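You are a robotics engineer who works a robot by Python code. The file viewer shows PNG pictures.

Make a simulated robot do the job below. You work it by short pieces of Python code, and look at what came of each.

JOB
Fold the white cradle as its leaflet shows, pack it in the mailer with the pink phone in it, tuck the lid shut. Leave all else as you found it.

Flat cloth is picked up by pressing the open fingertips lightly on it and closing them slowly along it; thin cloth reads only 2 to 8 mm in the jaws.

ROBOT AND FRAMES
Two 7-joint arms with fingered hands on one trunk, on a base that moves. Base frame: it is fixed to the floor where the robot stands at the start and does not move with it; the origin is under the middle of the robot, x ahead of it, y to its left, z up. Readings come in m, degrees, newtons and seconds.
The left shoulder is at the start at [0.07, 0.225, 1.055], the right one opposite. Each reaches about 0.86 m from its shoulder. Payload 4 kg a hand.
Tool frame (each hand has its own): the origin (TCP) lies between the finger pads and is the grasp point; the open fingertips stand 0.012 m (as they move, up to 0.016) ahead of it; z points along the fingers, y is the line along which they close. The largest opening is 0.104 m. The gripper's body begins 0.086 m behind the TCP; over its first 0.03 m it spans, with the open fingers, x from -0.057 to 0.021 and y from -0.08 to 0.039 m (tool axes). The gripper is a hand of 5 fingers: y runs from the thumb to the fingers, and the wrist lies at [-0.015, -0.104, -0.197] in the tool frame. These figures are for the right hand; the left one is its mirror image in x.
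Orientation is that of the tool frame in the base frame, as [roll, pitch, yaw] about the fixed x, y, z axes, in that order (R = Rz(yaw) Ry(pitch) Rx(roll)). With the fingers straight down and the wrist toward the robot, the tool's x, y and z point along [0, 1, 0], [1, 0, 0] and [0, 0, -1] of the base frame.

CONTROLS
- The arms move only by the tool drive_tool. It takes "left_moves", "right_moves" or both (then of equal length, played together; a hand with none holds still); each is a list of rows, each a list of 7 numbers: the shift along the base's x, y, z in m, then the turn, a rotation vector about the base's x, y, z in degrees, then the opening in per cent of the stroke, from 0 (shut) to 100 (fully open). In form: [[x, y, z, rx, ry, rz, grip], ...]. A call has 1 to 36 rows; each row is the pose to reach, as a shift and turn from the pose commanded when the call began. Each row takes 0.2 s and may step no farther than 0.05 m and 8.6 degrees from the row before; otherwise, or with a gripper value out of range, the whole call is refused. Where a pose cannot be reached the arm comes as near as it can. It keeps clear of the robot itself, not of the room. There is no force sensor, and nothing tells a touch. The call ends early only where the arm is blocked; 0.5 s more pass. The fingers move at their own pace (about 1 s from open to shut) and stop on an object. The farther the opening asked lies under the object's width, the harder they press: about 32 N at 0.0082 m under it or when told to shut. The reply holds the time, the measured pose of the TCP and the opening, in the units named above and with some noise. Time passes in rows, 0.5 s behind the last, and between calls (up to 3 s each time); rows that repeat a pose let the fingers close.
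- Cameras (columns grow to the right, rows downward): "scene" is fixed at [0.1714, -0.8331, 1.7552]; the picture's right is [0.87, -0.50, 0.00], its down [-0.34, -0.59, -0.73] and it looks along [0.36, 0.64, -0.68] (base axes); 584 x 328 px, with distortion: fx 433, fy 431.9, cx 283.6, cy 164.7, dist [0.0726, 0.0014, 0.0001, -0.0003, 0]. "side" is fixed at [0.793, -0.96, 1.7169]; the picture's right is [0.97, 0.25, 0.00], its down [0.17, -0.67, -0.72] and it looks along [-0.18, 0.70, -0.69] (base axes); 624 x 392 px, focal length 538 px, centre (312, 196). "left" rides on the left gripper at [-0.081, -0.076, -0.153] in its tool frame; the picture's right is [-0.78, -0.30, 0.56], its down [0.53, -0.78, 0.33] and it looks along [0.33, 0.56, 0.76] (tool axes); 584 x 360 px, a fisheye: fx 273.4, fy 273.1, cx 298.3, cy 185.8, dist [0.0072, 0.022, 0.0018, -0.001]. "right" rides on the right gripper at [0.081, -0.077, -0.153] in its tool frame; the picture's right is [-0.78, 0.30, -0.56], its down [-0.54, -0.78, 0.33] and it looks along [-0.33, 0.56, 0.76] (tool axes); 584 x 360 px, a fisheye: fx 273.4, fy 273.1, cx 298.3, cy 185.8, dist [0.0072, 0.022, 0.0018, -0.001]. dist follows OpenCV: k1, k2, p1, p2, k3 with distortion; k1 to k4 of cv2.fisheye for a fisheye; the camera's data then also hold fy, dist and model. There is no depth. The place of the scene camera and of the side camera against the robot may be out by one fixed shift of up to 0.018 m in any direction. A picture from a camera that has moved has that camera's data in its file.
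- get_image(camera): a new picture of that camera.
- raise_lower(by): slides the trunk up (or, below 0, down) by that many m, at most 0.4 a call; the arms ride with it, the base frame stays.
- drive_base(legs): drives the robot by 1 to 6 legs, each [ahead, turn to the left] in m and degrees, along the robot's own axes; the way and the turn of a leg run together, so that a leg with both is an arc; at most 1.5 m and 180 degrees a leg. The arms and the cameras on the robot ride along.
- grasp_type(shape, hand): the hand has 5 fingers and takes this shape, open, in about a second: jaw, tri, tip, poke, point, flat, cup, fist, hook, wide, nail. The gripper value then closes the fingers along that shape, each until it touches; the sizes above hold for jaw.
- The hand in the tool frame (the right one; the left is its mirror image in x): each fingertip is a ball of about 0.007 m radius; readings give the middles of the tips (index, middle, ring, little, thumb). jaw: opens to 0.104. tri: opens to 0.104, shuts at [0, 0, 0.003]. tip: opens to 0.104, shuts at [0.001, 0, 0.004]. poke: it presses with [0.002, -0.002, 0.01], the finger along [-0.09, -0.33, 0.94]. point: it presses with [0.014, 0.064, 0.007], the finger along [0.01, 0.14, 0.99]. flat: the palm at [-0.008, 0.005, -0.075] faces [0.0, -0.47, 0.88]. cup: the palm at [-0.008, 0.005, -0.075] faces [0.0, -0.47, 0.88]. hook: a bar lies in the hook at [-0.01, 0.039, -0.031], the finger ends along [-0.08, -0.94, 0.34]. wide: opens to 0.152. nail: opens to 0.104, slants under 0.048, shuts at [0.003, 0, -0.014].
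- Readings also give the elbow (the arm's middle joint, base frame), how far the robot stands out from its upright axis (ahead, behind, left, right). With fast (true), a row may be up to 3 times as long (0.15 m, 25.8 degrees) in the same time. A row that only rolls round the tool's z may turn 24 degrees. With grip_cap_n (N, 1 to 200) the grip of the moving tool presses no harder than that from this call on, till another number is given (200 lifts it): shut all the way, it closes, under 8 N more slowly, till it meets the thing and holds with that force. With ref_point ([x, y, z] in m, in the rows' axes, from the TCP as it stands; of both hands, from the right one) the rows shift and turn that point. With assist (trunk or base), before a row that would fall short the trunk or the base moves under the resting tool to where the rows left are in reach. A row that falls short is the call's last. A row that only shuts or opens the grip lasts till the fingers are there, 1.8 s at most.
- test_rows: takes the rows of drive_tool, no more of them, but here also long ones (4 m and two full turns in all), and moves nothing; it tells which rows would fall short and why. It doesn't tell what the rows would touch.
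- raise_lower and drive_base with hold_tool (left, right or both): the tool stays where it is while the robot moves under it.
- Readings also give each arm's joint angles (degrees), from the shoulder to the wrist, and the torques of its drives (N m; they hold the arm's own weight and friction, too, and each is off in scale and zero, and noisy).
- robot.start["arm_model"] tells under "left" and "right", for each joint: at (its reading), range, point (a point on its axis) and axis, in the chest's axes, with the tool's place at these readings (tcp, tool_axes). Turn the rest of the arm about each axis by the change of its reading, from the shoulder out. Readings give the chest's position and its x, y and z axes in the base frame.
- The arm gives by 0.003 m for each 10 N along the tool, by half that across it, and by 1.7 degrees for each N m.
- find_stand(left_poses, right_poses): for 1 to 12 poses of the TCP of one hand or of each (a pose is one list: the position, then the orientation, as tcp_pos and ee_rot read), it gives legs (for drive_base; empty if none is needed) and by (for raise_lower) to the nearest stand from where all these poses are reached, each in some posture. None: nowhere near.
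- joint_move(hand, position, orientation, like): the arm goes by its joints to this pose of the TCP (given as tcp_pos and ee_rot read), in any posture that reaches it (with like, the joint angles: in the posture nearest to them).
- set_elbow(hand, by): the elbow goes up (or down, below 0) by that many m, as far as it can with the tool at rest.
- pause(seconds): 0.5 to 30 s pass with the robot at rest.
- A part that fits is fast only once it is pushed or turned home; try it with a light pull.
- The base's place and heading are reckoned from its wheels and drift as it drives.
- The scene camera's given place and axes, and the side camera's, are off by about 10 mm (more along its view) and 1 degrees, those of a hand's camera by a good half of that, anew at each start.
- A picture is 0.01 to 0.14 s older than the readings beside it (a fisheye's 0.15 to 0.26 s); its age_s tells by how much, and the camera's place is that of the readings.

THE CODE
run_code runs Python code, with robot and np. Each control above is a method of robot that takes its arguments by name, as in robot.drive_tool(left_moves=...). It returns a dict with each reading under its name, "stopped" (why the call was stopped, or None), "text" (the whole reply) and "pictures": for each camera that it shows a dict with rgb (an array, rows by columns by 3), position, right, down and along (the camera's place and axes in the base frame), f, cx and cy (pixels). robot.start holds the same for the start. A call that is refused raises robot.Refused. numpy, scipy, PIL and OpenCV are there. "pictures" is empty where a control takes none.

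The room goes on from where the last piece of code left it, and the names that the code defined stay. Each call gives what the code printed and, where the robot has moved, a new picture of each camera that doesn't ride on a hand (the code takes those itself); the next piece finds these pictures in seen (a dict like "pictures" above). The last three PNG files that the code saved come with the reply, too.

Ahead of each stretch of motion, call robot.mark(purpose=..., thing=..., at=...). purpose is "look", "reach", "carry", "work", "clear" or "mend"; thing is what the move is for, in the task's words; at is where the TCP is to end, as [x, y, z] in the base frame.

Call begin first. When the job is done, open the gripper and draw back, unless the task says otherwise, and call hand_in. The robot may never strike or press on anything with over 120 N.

Request:
begin()

```text
The code runs in /workdir/runs/start0.
clock: 0.0
left_tcp_pos: [0.6153, -0.0091, 1.0235]
left_ee_rot: [-180.0, 0.0, 90.0]
left_finger_gap: 0.1037
left_shape: jaw
left_fingertips: [[-0.0055, 0.0583, 0.0027], [0.011, 0.0591, 0.004], [0.028, 0.0596, 0.0], [0.0433, 0.0567, -0.0185], [-0.0002, -0.059, 0.0017]]
left_joint angles: [75.8, -6.8, -32.5, 78.7, 16.5, -114.6, 36.9]
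left_joint torques: [16.73, -0.38, 3.61, 3.49, -0.25, 0.68, 0.0]
left_elbow: [0.3908, 0.1744, 0.9904]
right_tcp_pos: [0.4375, -0.4259, 1.0103]
right_ee_rot: [180.0, 0.1, 90.1]
right_finger_gap: 0.1037
right_shape: jaw
right_fingertips: [[0.006, 0.058, 0.0031], [-0.0118, 0.0589, 0.0046], [-0.0277, 0.0593, 0.0007], [-0.043, 0.0573, -0.0189], [-0.0007, -0.0598, 0.0015]]
right_joint angles: [21.4, 119.4, -12.2, 116.0, 106.9, -52.9, 21.2]
right_joint torques: [5.81, 12.75, 6.77, -2.48, -0.31, 0.74, -0.04]
right_elbow: [0.0276, -0.5177, 1.209]
trunk travel left (down, up): [-0.55, 0.39]
robot x, y, heading: [-0.0001, 0.0012, -0.1]
stands out: [0.692, 0.27, 0.308, 0.59]
chest position: [0.0002, -0.0005, 1.0555]
chest axes: [[1.0, 0.0, -0.0002], [0.0, 1.0, 0.0002], [0.0002, -0.0002, 1.0]]
at 0 s; pictures: scene, side
```

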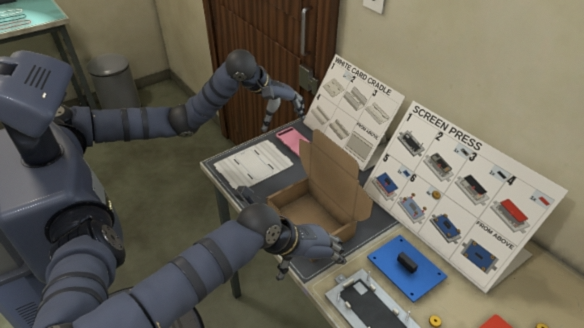

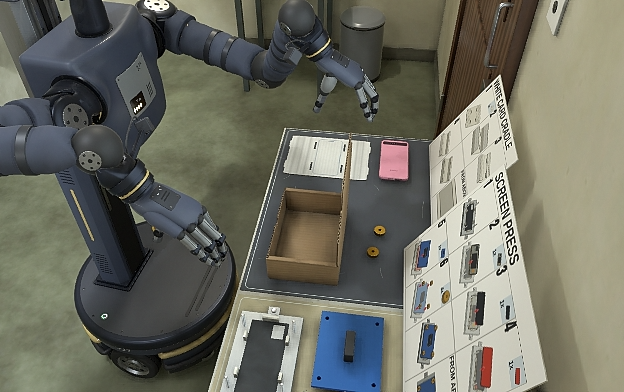

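```python
import numpy as np, cv2, json
from PIL import Image
print(robot.start.keys())
print(robot.start['arm_model'])
P={}
for c in ['scene','side','left','right']:
    r=robot.get_image(camera=c)
    p=r['pictures'][c]
    P[c]=p
    print(c,{k:v for k,v in p.items() if k!='rgb'})
def save(name,rgb,s=1,box=None):
    im=Image.fromarray(np.asarray(rgb).astype(np.uint8))
    if box: im=im.crop(box)
    im=im.resize((int(im.width*s),int(im.height*s)),Image.BICUBIC)
    im.save(name)
save('left.png',P['left']['rgb'],2.5)
save('right.png',P['right']['rgb'],2.5)
save('side.png',P['side']['rgb'],2.5)
```

```text
dict_keys(['stopped', 'text', 'clock', 'left_tcp_pos', 'left_ee_rot', 'left_finger_gap', 'left_shape', 'left_fingertips', 'left_joint angles', 'left_joint torques', 'left_elbow', 'right_tcp_pos', 'right_ee_rot', 'right_finger_gap', 'right_shape', 'right_fingertips', 'right_joint angles', 'right_joint torques', 'right_elbow', 'trunk travel left (down, up)', 'robot x, y, heading', 'stands out', 'chest position', 'chest axes', 'pictures', 'arm_model'])
{'left': {'at': [75.78, -6.76, -32.47, 78.73, 16.52, -114.55, 36.88], 'range': [[-66.0, 170.0], [-23.0, 147.0], [-147.0, 147.0], [2.0, 144.0], [-164.0, 164.0], [-115.0, 115.0], [-172.0, 172.0]], 'point': [[0.0698, 0.1552, 0.0], [0.0698, 0.2252, 0.0], [0.1651, 0.2136, -0.0241], [0.3904, 0.1757, -0.0638], [0.4416, 0.1213, 0.0046], [0.5114, 0.0063, 0.1668], [0.5445, 0.0063, 0.1229]], 'axis': [[0.0, -1.0, 0.0002], [0.2456, 0.0002, 0.9694], [-0.9626, 0.1178, 0.2438], [-0.2281, -0.8379, -0.4958], [-0.3312, 0.5456, -0.7698], [-0.479, -0.8001, -0.3611], [-0.6018, -0.0001, 0.7986]], 'slides': [False, False, False, False, False, False, False], 'tcp': [0.6159, -0.0087, -0.0304], 'tool_axes': [[-0.0004, 1.0, -0.0001], [1.0, 0.0004,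 0.0], [0.0, -0.0001, -1.0]]}, 'right': {'at': [21.43, 119.39, -12.22, 116.03, 106.93, -52.92, 21.19], 'range': [[-66.0, 170.0], [-23.0, 147.0], [-147.0, 147.0], [2.0, 144.0], [-164.0, 164.0], [-115.0, 115.0], [-172.0, 172.0]], 'point': [[0.0698, -0.1548, 0.0001], [0.0698, -0.2248, 0.0001], [0.0521, -0.311, 0.0454], [0.0302, -0.5144, 0.1546], [0.1304, -0.5023, 0.1611], [0.3321, -0.4414, 0.154], [0.3652, -0.4413, 0.1101]], 'axis': [[0.0, -1.0, 0.0002], [-0.9308, -0.0001, -0.3655], [-0.1794, -0.8712, 0.457], [-0.1142, 0.4798, 0.8699], [0.9568, 0.2889, -0.0338], [0.2892, -0.9323, 0.2173], [0.6018, 0.0005, -0.7986]], 'slides': [False, False, False, False, False, False, False], 'tcp': [0.4366, -0.4263, -0.0432], 'tool_axes': [[-0.0005, 1.0, 0.0003], [1.0, 0.0005, 0.0], [0.0, 0.0003, -1.0]]}}
scene {'position': array([ 0.1714, -0.8331,  1.7552]), 'right': array([ 0.868 , -0.4966,  0.    ]), 'down': array([-0.3383, -0.5913, -0.7321]), 'along': array([ 0.3636,  0.6354, -0.6812]), 'f': 433.0, 'cx': 283.6, 'cy': 164.7, 'fy': 431.9, 'dist': array([ 0.0726,  0.0014,  0.0001, -0.0003,  0.    ]), 'model': 'radial', 'age_s': 0.063}
side {'position': array([ 0.793 , -0.96  ,  1.7169]), 'right': array([0.9687, 0.2483, 0.    ]), 'down': array([ 0.1715, -0.6691, -0.7231]), 'along': array([-0.1796,  0.7004, -0.6908]), 'f': 538.5, 'cx': 312.0, 'cy': 196.0, 'age_s': 0.083}
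left {'position': array([ 0.5394, -0.0913,  1.1762]), 'right': array([-0.2955, -0.7752, -0.5584]), 'down': array([-0.7767,  0.5353, -0.332 ]), 'along': array([ 0.5563,  0.3356, -0.7602]), 'f': 273.4, 'cx': 298.3, 'cy': 185.8, 'fy': 273.1, 'dist': array([ 0.0072,  0.022 ,  0.0018, -0.001 ]), 'model': 'fisheye', 'age_s': 0.206}
right {'position': array([ 0.3588, -0.3457,  1.1641]), 'right': array([ 0.2974, -0.7756,  0.5568]), 'down': array([-0.7758, -0.5362, -0.3325]), 'along': array([ 0.5563, -0.3331, -0.7612]), 'f': 273.4, 'cx': 298.3, 'cy': 185.8, 'fy': 273.1, 'dist': array([ 0.0072,  0.022 ,  0.0018, -0.001 ]), 'model': 'fisheye', 'age_s': 0.197}
at 0 s; pictures: left.png, right.png, side.png
```

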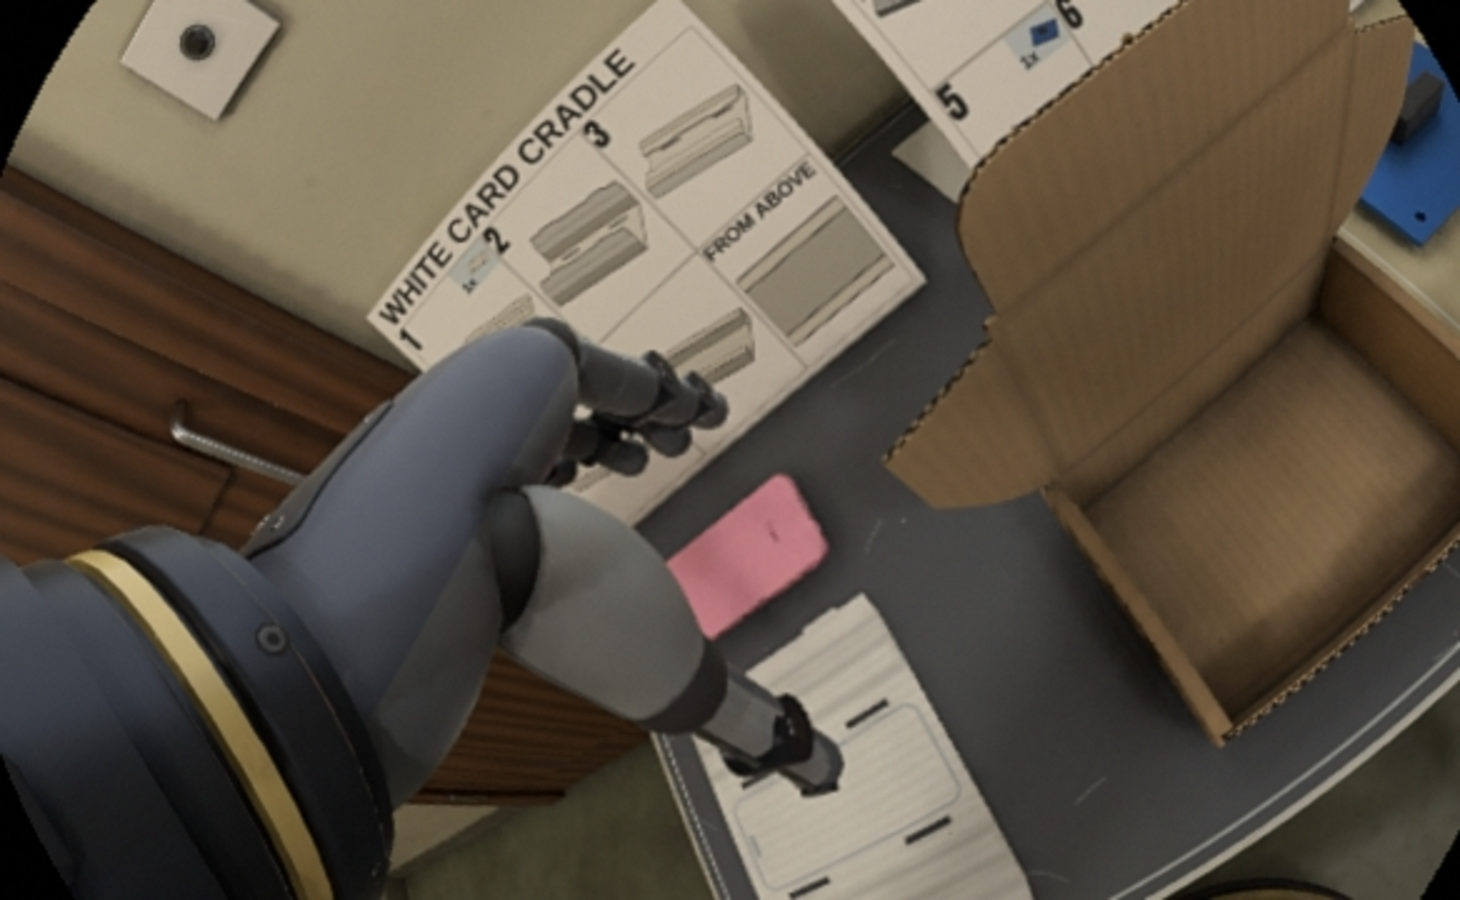

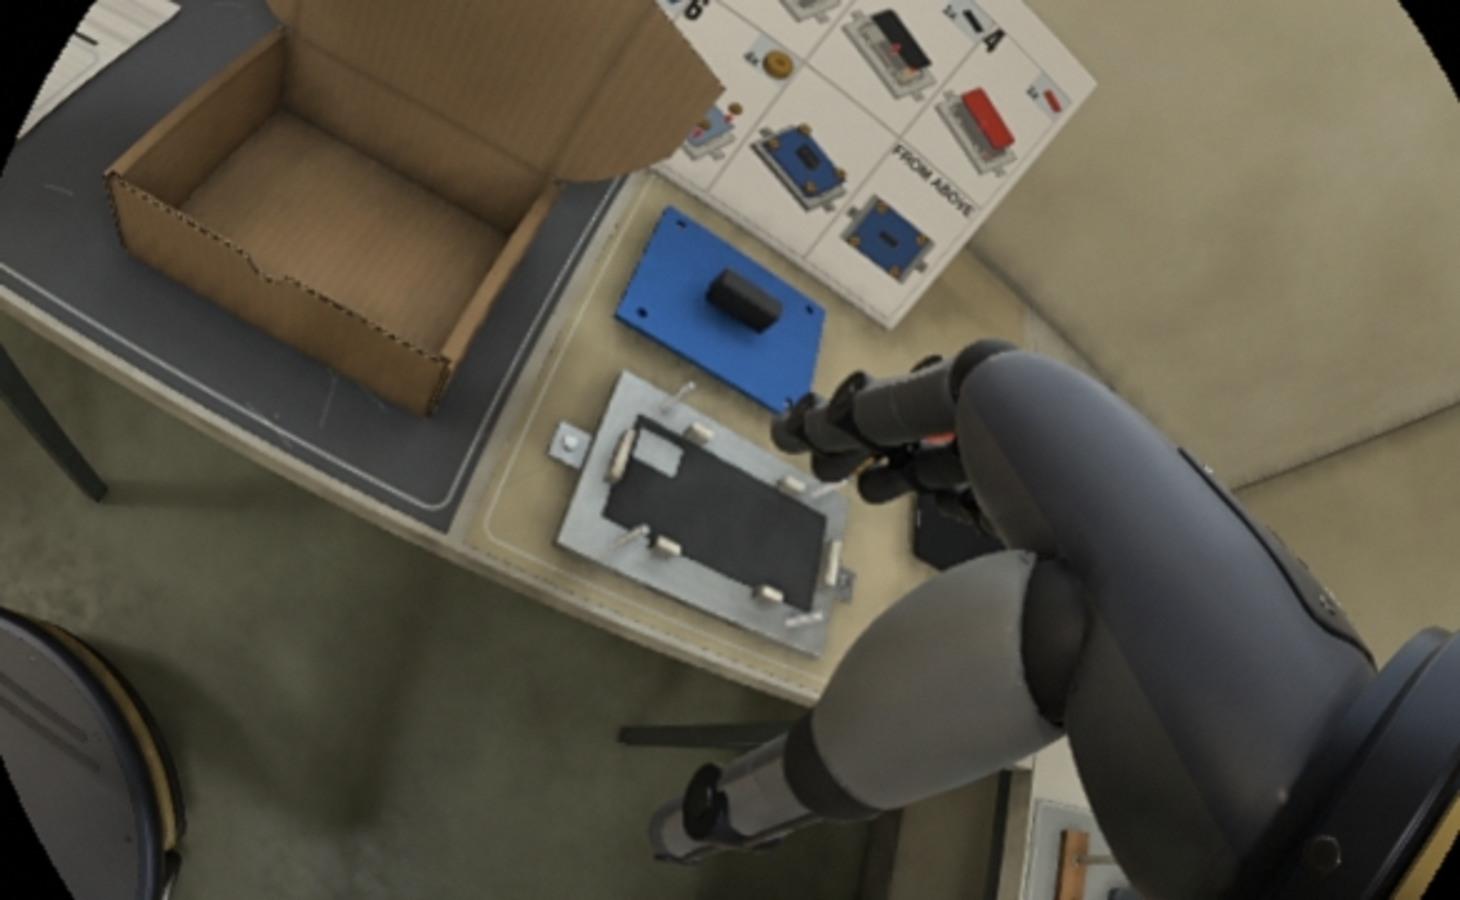

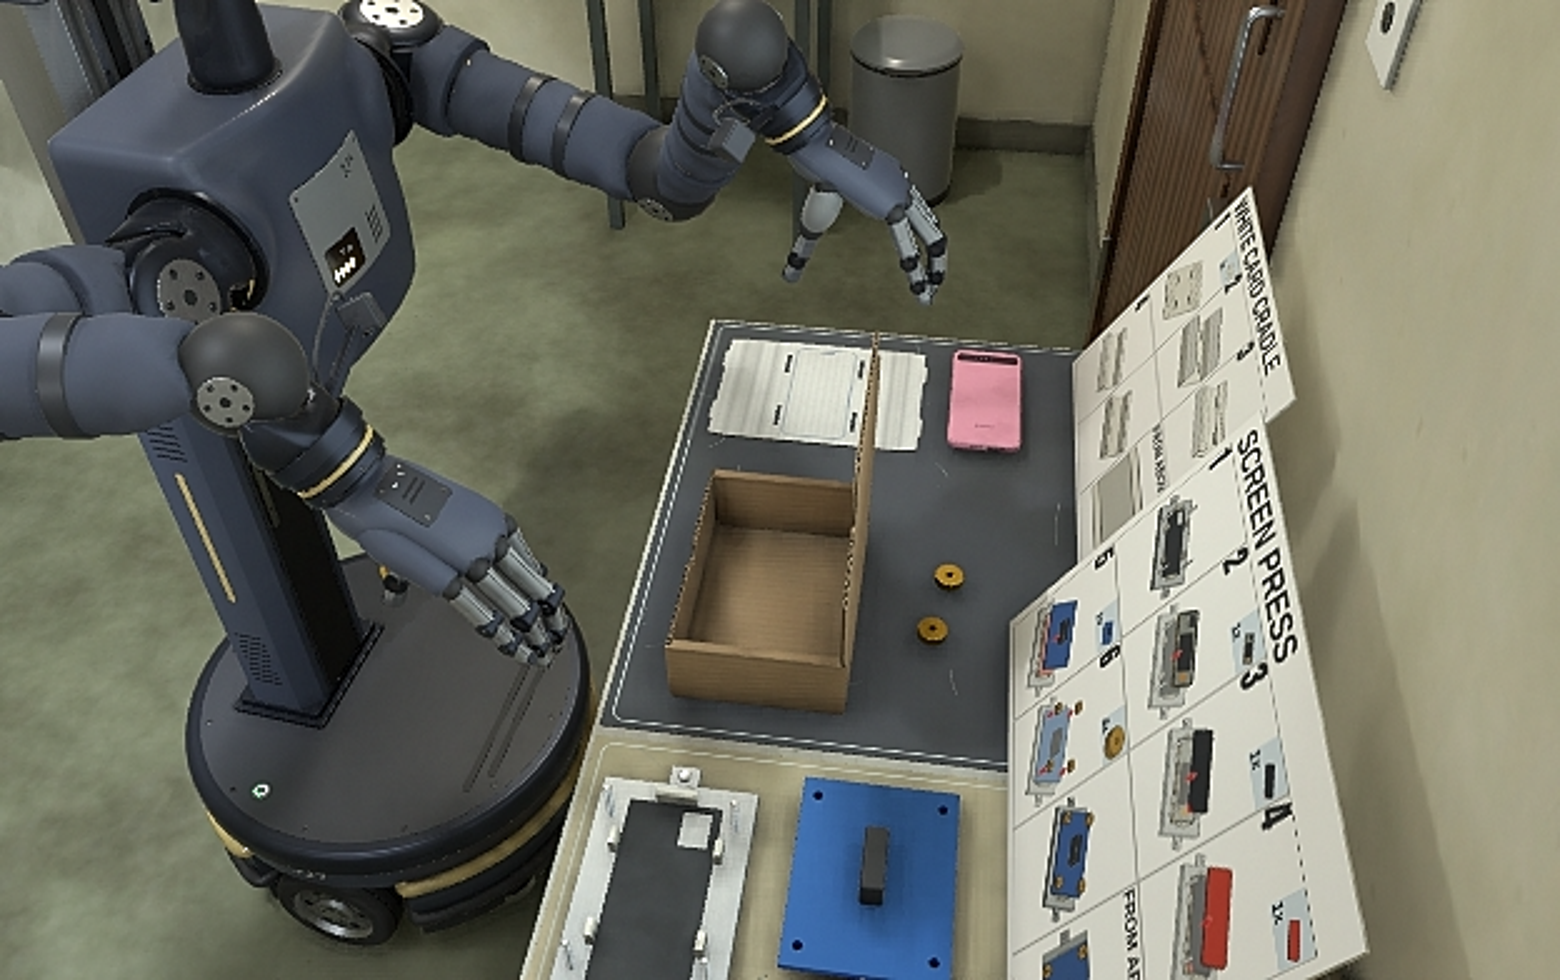

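```python
from scipy.spatial.transform import Rotation as Rot
def grab(c,n=1):
    ims=[];p=None
    for i in range(n):
        p=robot.get_image(camera=c)['pictures'][c]
        ims.append(p['rgb'].astype(np.float32))
    p=dict(p); p['rgb']=np.mean(ims,0)
    return p
def save(name,rgb,s=1,box=None,gain=1.0):
    a=np.clip(np.asarray(rgb).astype(np.float32)*gain,0,255)
    if box: a=a[box[1]:box[3],box[0]:box[2]]
    a=cv2.resize(a,None,fx=s,fy=s,interpolation=cv2.INTER_CUBIC)
    Image.fromarray(np.clip(a,0,255).astype(np.uint8)).save(name)
for c in ['scene','side','left','right']:
    P[c]=grab(c,6)
P0=dict(P)
save('a.png',P['left']['rgb'],6,(140,0,380,220),1.2)
save('b.png',P['scene']['rgb'],7,(190,45,410,235),1.1)
save('c.png',P['side']['rgb'],6,(260,70,530,290),1.0)
```

```text
at 0 s; pictures: a.png, b.png, c.png
```

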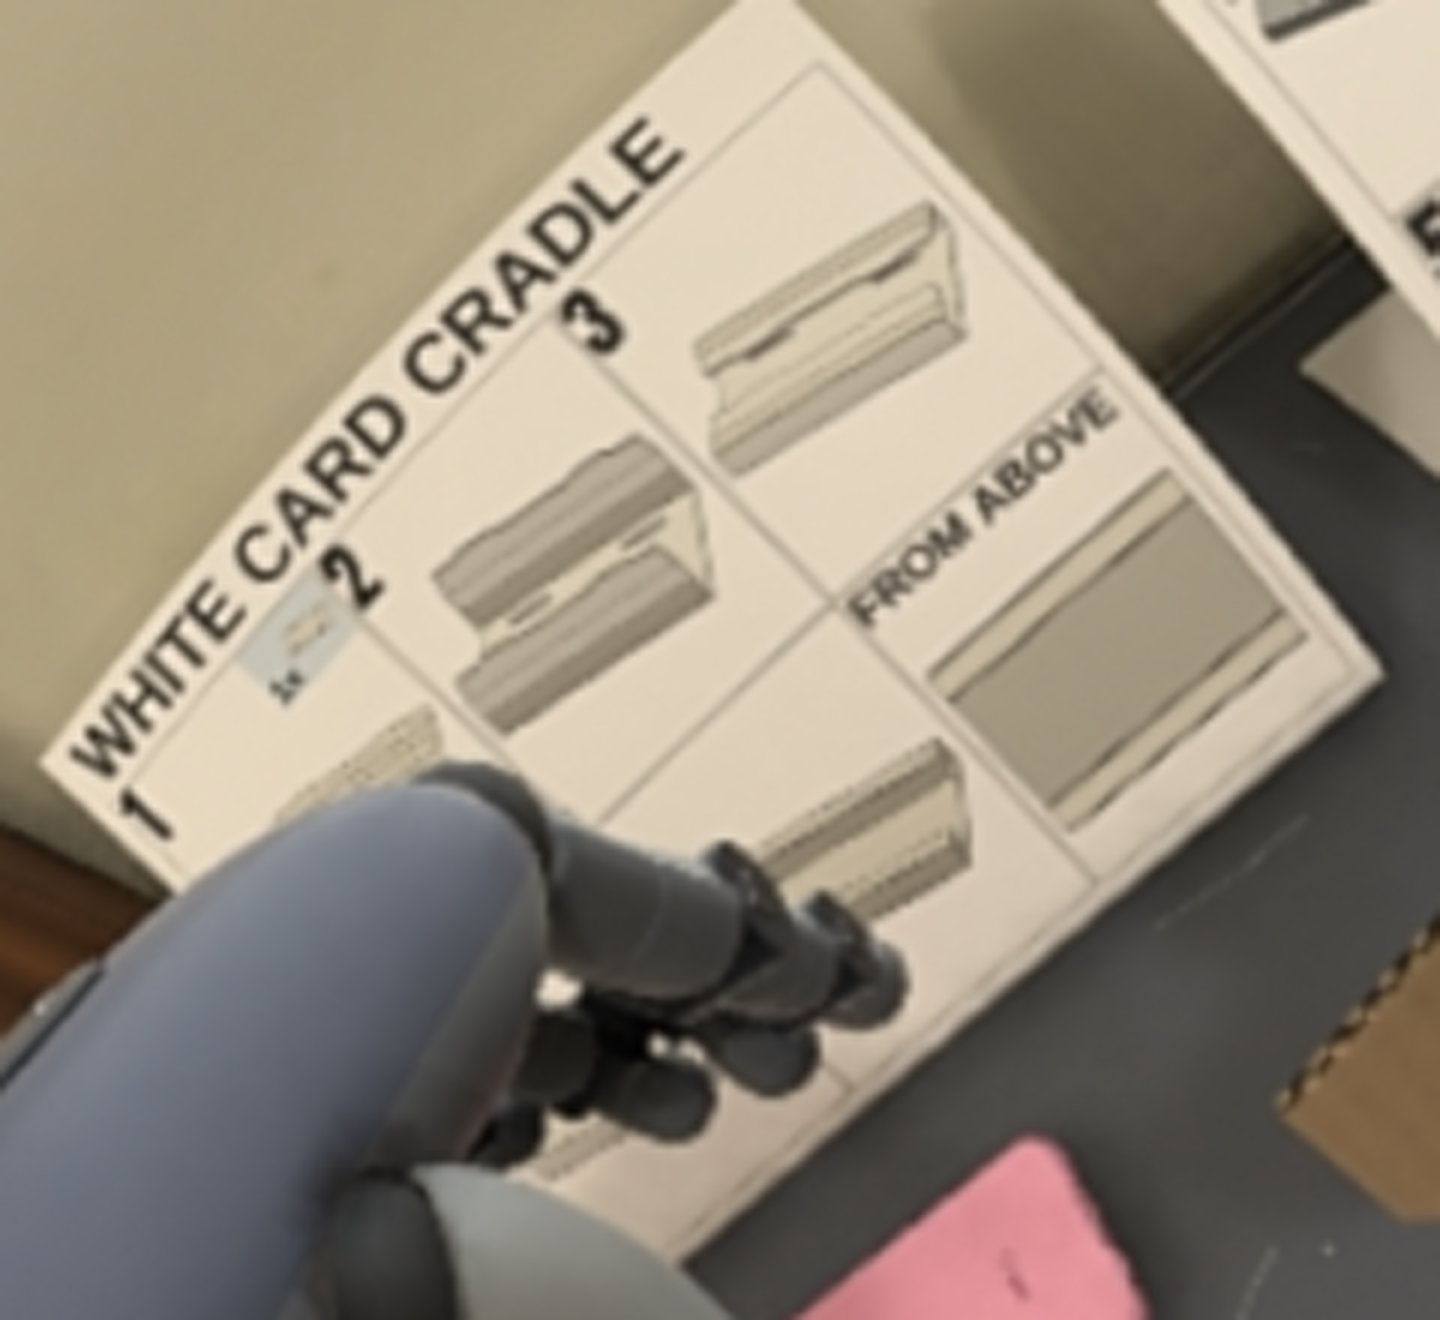

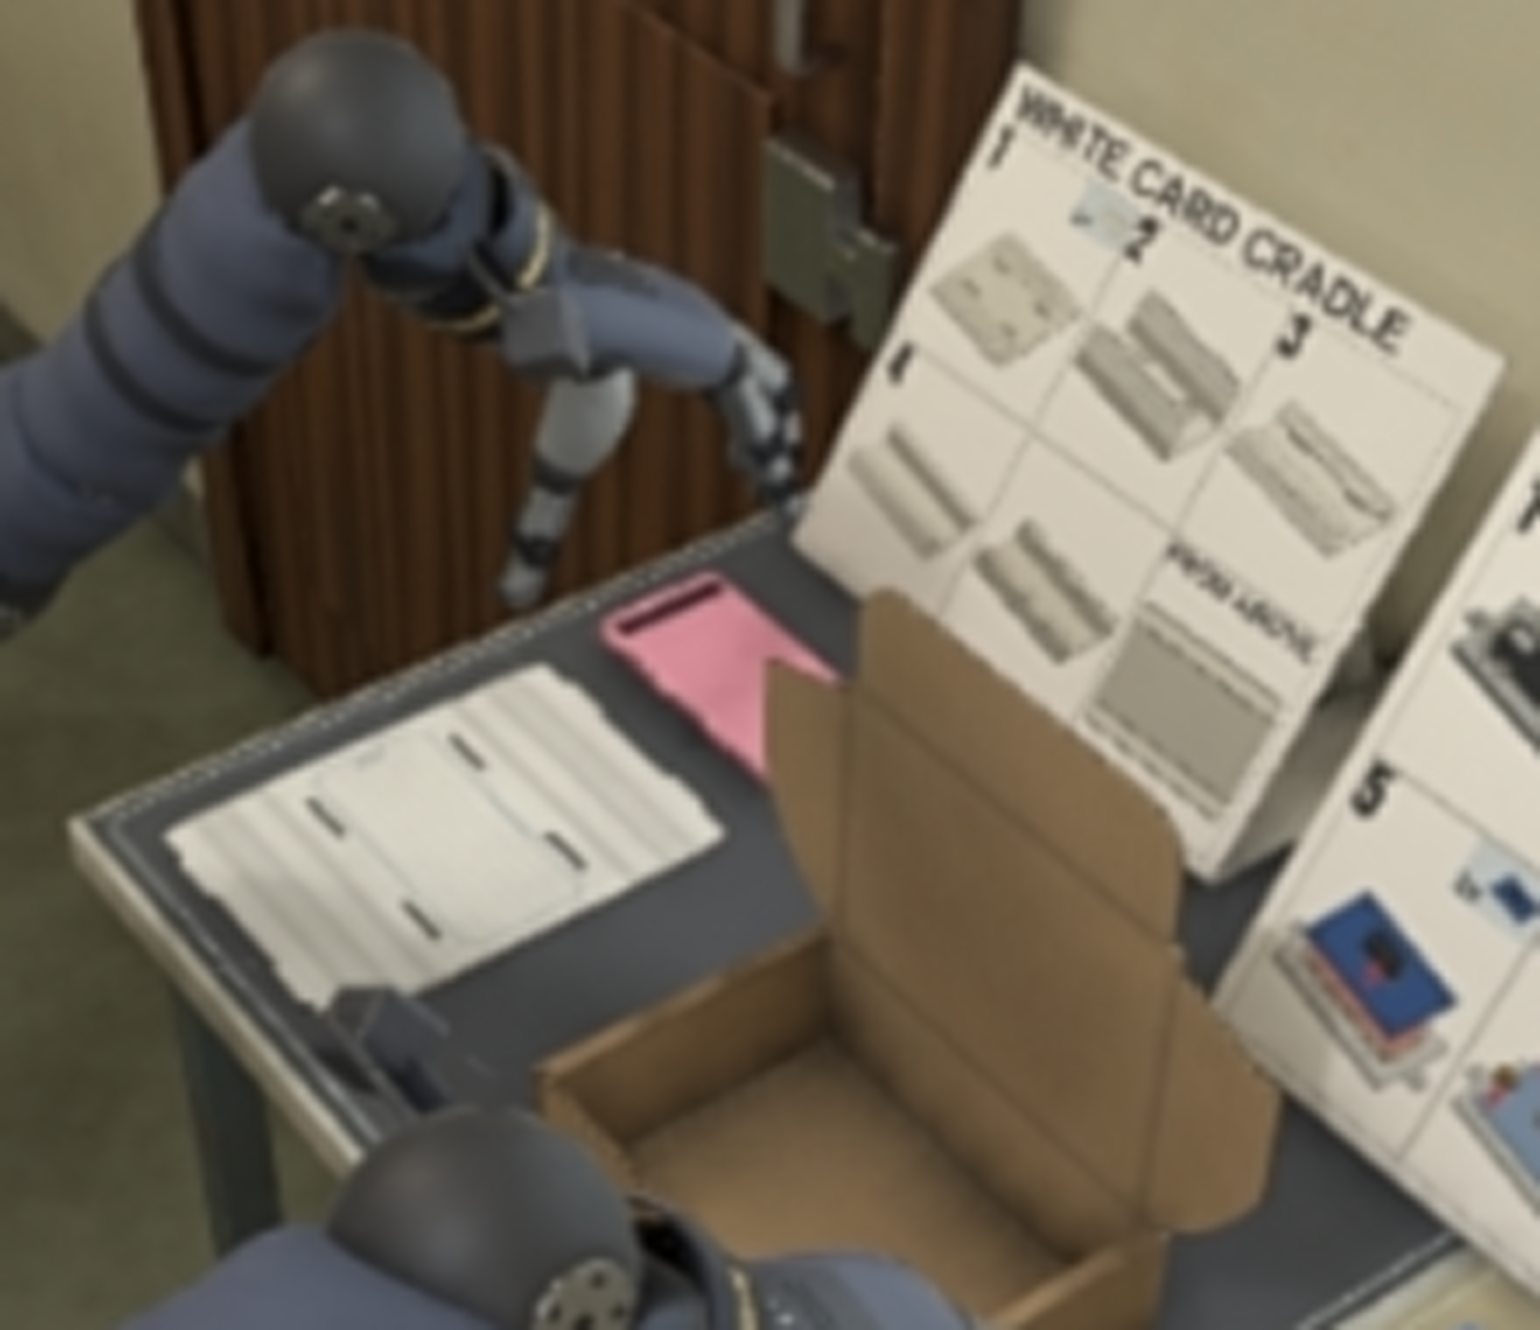

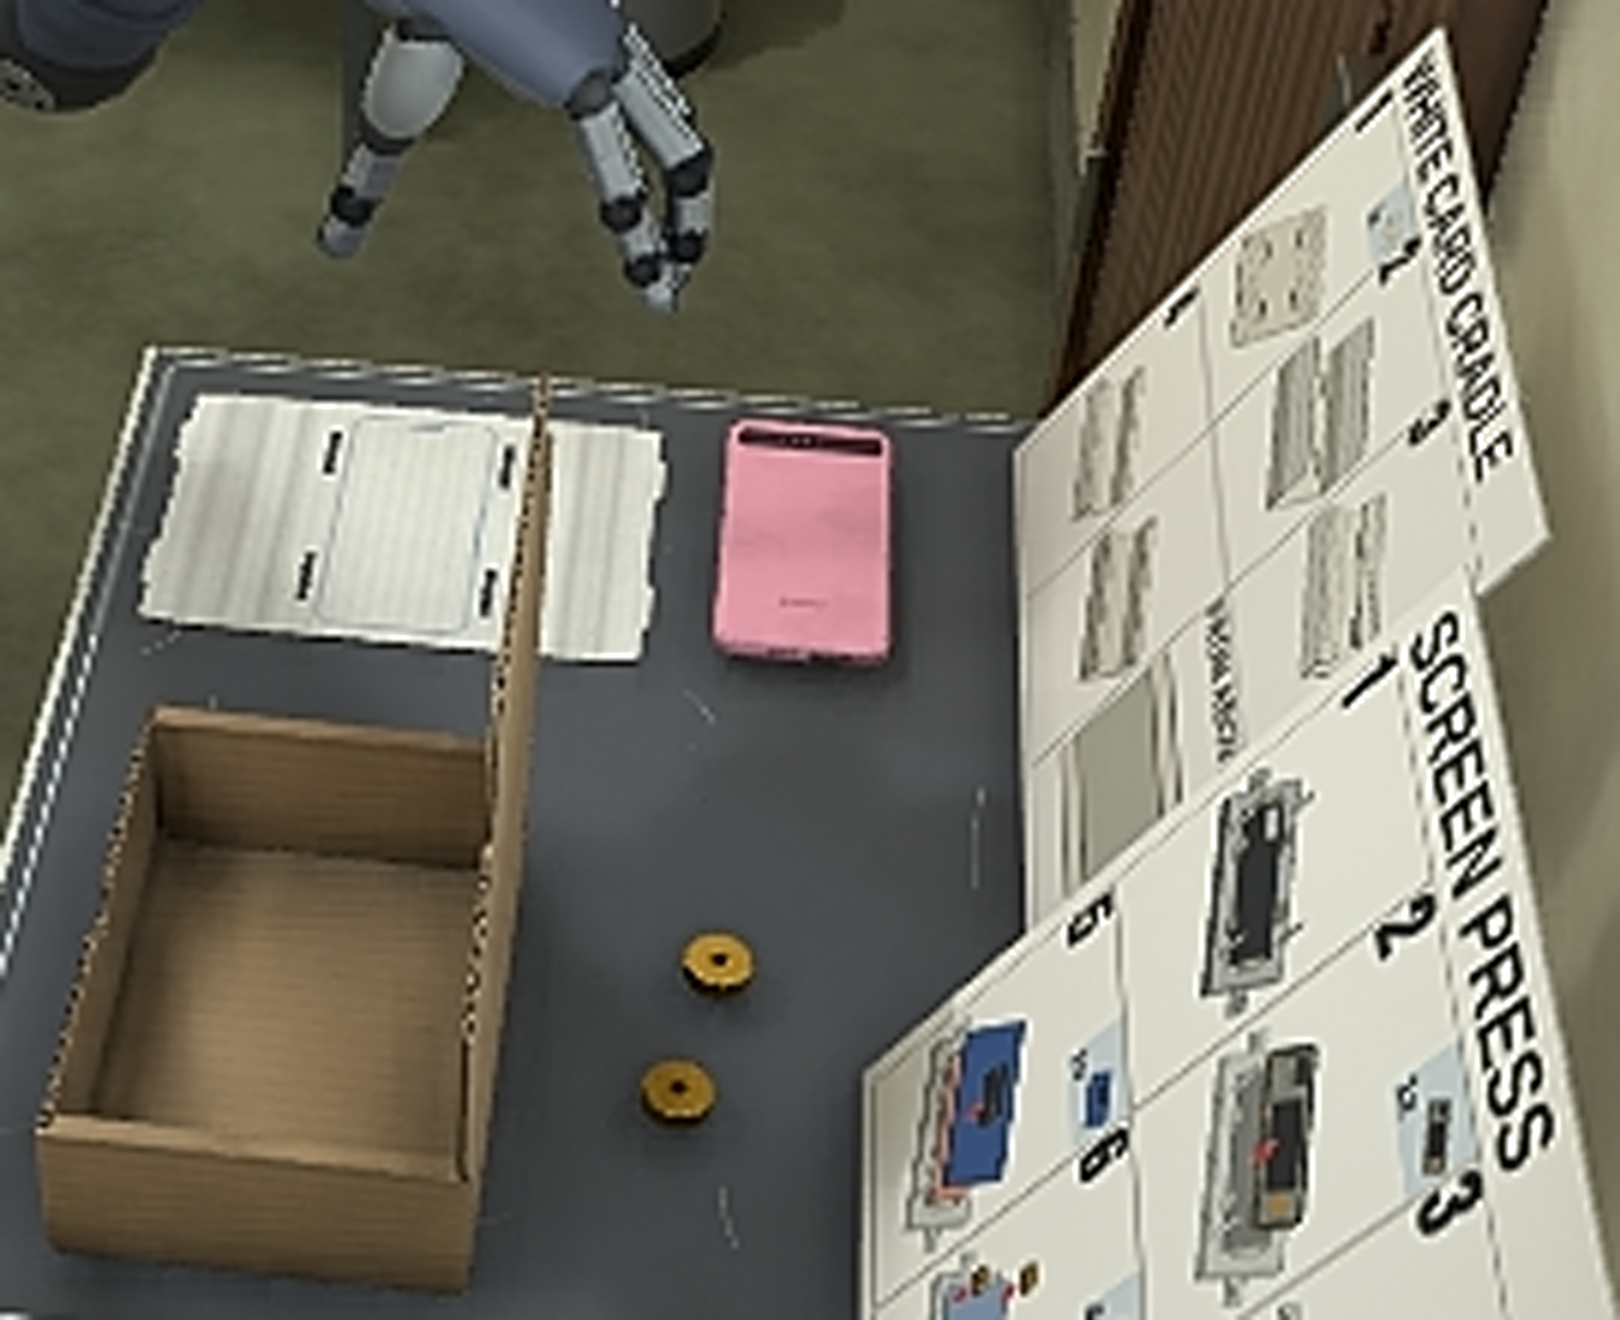

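```python
def Kof(p): return np.array([[p['f'],0,p['cx']],[0,p.get('fy',p['f']),p['cy']],[0,0,1.]])
def Rof(p):
    R=np.array([p['right'],p['down'],p['along']],float)
    U,S,Vt=np.linalg.svd(R); return U@Vt
def proj(p,X):
    X=np.atleast_2d(np.array(X,float)); C=(X-p['position'])@Rof(p).T
    m=p.get('model')
    if m=='fisheye':
        r=np.hypot(C[:,0],C[:,1]); th=np.arctan2(r,C[:,2]); k=p['dist']
        td=th*(1+k[0]*th**2+k[1]*th**4+k[2]*th**6+k[3]*th**8)
        x=C[:,0]/np.maximum(r,1e-9)*td; y=C[:,1]/np.maximum(r,1e-9)*td
    else:
        x=C[:,0]/C[:,2]; y=C[:,1]/C[:,2]
        if m=='radial':
            k1,k2,p1,p2,k3=p['dist']; r2=x*x+y*y; s=1+k1*r2+k2*r2**2+k3*r2**3
            x,y=x*s+2*p1*x*y+p2*(r2+2*x*x), y*s+p1*(r2+2*y*y)+2*p2*x*y
    return np.stack([p['f']*x+p['cx'],p.get('fy',p['f'])*y+p['cy']],1)
def ray(p,uv):
    uv=np.array(uv,float).reshape(1,1,2); m=p.get('model')
    if m=='fisheye':
        x=(uv[0,0,0]-p['cx'])/p['f']; y=(uv[0,0,1]-p['cy'])/p['fy']; td=np.hypot(x,y); th=td; k=p['dist']
        for i in range(20): th=td/(1+k[0]*th**2+k[1]*th**4+k[2]*th**6+k[3]*th**8)
        d=np.array([x/max(td,1e-9)*np.sin(th),y/max(td,1e-9)*np.sin(th),np.cos(th)])
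    else:
        n=cv2.undistortPoints(uv,Kof(p),np.array(p['dist']) if m=='radial' else None)[0,0]
        d=np.array([n[0],n[1],1.]); d/=np.linalg.norm(d)
    return Rof(p).T@d
def onz(p,uv,z):
    d=ray(p,uv); return p['position']+d*(z-p['position'][2])/d[2]
def tri(obs):
    A=np.zeros((3,3));b=np.zeros(3)
    for p,uv in obs:
        d=ray(p,uv); M=np.eye(3)-np.outer(d,d); A+=M; b+=M@p['position']
    X=np.linalg.solve(A,b)
    return X,[np.round(proj(p,X)[0]-uv,1) for p,uv in obs]
def px(u,v,s,box): return np.array([(u+0.5)/s-0.5+box[0],(v+0.5)/s-0.5+box[1]])
np.set_printoptions(precision=4,suppress=True,linewidth=160)
sc=lambda u,v:(P0['scene'],px(u,v,7,(190,45)))
sd=lambda u,v:(P0['side'],px(u,v,6,(260,70)))
lf=lambda u,v:(P0['left'],px(u,v,2.5,(0,0)))
rt=lambda u,v:(P0['right'],px(u,v,2.5,(0,0)))
pts={
'table corner':[sc(70,822),sd(148,348)],
'cr near-left':[sc(165,835),sd(195,395)],
'cr far-left':[sc(540,662),sd(663,432)],
'cr far-right':[sc(725,832),sd(641,660),lf(863,593)],
'slot NL':[sc(325,817),sd(333,453),lf(810,887)],
'slot NR':[sc(421,920),sd(307,576),lf(928,830)],
'slot FL':[sc(466,750),sd(507,468)],
'slot FR':[sc(565,851),sd(488,593),lf(867,714)],
'box FL top':[sc(538,1072),sd(155,708),lf(1222,745),rt(108,175)],
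'box FR top':[sd(38,1130),rt(450,365)],
'box FR bot':[sd(48,1250),rt(430,415)],
'box BL top':[sc(828,925),sd(490,742),lf(1045,490),rt(283,30)],
'box BR top':[sc(1165,1235),sd(470,1178),lf(1338,240),rt(556,183)],
'ear L tip':[sc(768,657),lf(885,460)],
'lid L':[sc(858,683),lf(990,320)],
'lid R':[sc(1178,946),lf(1355,30)],
}
for k,o in pts.items():
    X,e=tri(o); print(k,X,e)
```

```text
table corner [0.4338 0.1423 0.8601] [array([-0.1, -0.6]), array([-0.2,  0.7])]
cr near-left [0.4648 0.1095 0.8643] [array([-0.1, -0.6]), array([-0.2,  0.7])]
cr far-left [0.6644 0.1399 0.8588] [array([-0.1, -0.8]), array([-0.4,  1. ])]
cr far-right [0.6797 0.0167 0.8386] [array([-3.4,  0.2]), array([0.1, 0.9]), array([-0.7, -7. ])]
slot NL [0.5317 0.0971 0.8559] [array([-0.9, -1. ]), array([0.6, 0.4]), array([ 2.3, -0.5])]
slot NR [0.54   0.0277 0.8467] [array([-2. , -0.9]), array([1.3, 0.2]), array([ 3.6, -2.4])]
slot FL [0.605  0.0988 0.8602] [array([-0.1, -0.5]), array([-0.2,  0.6])]
slot FR [0.6124 0.0366 0.845 ] [array([-2.7, -0.5]), array([0.4, 0.4]), array([ 1.6, -5.3])]
box FL top [ 0.514  -0.1062  0.8796] [array([-6.1,  1.8]), array([1. , 2.4]), array([1.8, 2.5]), array([  9.7, -10.9])]
box FR top [ 0.5258 -0.3078  0.872 ] [array([-1.8,  1.8]), array([-0.9, -4.1])]
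box FR bot [ 0.5264 -0.3089  0.8094] [array([-1.5,  1.3]), array([-0.7, -2.9])]
box BL top [ 0.6483 -0.0965  0.8852] [array([-7.4,  2. ]), array([4. , 2.2]), array([ 3.1, -1.5]), array([ 6.8, -6.4])]
box BR top [ 0.6784 -0.292   0.8725] [array([-6.5,  3.1]), array([1.7, 2.4]), array([-2.4, -4.2]), array([ 4.7, -5. ])]
ear L tip [ 0.6568 -0.0549  0.9927] [array([-3. ,  2.3]), array([ -6.1, -11.3])]
lid L [ 0.6661 -0.106   1.0113] [array([-2.8,  2.7]), array([ -8.1, -11.5])]
lid R [ 0.6827 -0.2805  1.0101] [array([-3.9,  3.9]), array([ -9.5, -12.6])]
at 0 s; pictures: none, as the robot has not moved
```

```python
def Rrpy(e): return Rot.from_euler('xyz',e,degrees=True).as_matrix()
def tips(r,h):
    R=Rrpy(r[h+'_ee_rot']); return np.array(r[h+'_tcp_pos'])+np.array(r[h+'_fingertips'])@R.T
r0=robot.get_image(camera='side'); print(r0.keys()); print(r0['text'])
S=robot.start
def over(name,p,s,box,pts=None,lines=None,gain=1.0,rad=None,grid=0):
    a=np.clip(p['rgb'].astype(np.float32)*gain,0,255)
    if box is None: box=(0,0,a.shape[1],a.shape[0])
    a=a[box[1]:box[3],box[0]:box[2]]
    a=np.clip(cv2.resize(a,None,fx=s,fy=s,interpolation=cv2.INTER_CUBIC),0,255).astype(np.uint8).copy()
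    f=lambda X:(proj(p,X)-np.array(box[:2])+0.5)*s-0.5
    if pts is not None:
        for X in pts:
            u=f(X)[0]
            if rad:
                rr=rad/np.linalg.norm(X-p['position'])*p['f']*s
                cv2.circle(a,(int(u[0]),int(u[1])),int(rr),(0,255,0),1)
            cv2.circle(a,(int(u[0]),int(u[1])),2,(255,0,0),-1)
    if lines is not None:
        for A,B in lines:
            t=np.linspace(0,1,12)[:,None]; U=f(np.array(A)*(1-t)+np.array(B)*t)
            cv2.polylines(a,[np.round(U*16).astype(np.int32)],False,(255,0,0),1,cv2.LINE_AA,4)
    if name: Image.fromarray(a).save(name)
    return a
T=np.vstack([tips(S,'left'),tips(S,'right')])
over('a.png',P0['left'],7,(190,120,370,340),T[:5],rad=.007,gain=1.4)
over('b.png',P0['right'],7,(240,130,420,360),T[5:],rad=.007,gain=1.4)
a1=over(None,P0['side'],8,(290,60,390,135),T,rad=.007,gain=1.3)
a2=over(None,P0['side'],8,(140,205,240,280),T,rad=.007,gain=1.3)
a3=over(None,P0['scene'],8,(230,70,330,145),T,rad=.007,gain=1.3)
a4=over(None,P0['scene'],8,(260,215,360,290),T,rad=.007,gain=1.3)
Image.fromarray(np.vstack([np.hstack([a1,a2]),np.hstack([a3,a4])])).save('c.png')
```

```text
dict_keys(['stopped', 'text', 'taken', 'pictures'])
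taken
at 0 s; pictures: a.png, b.png, c.png
```

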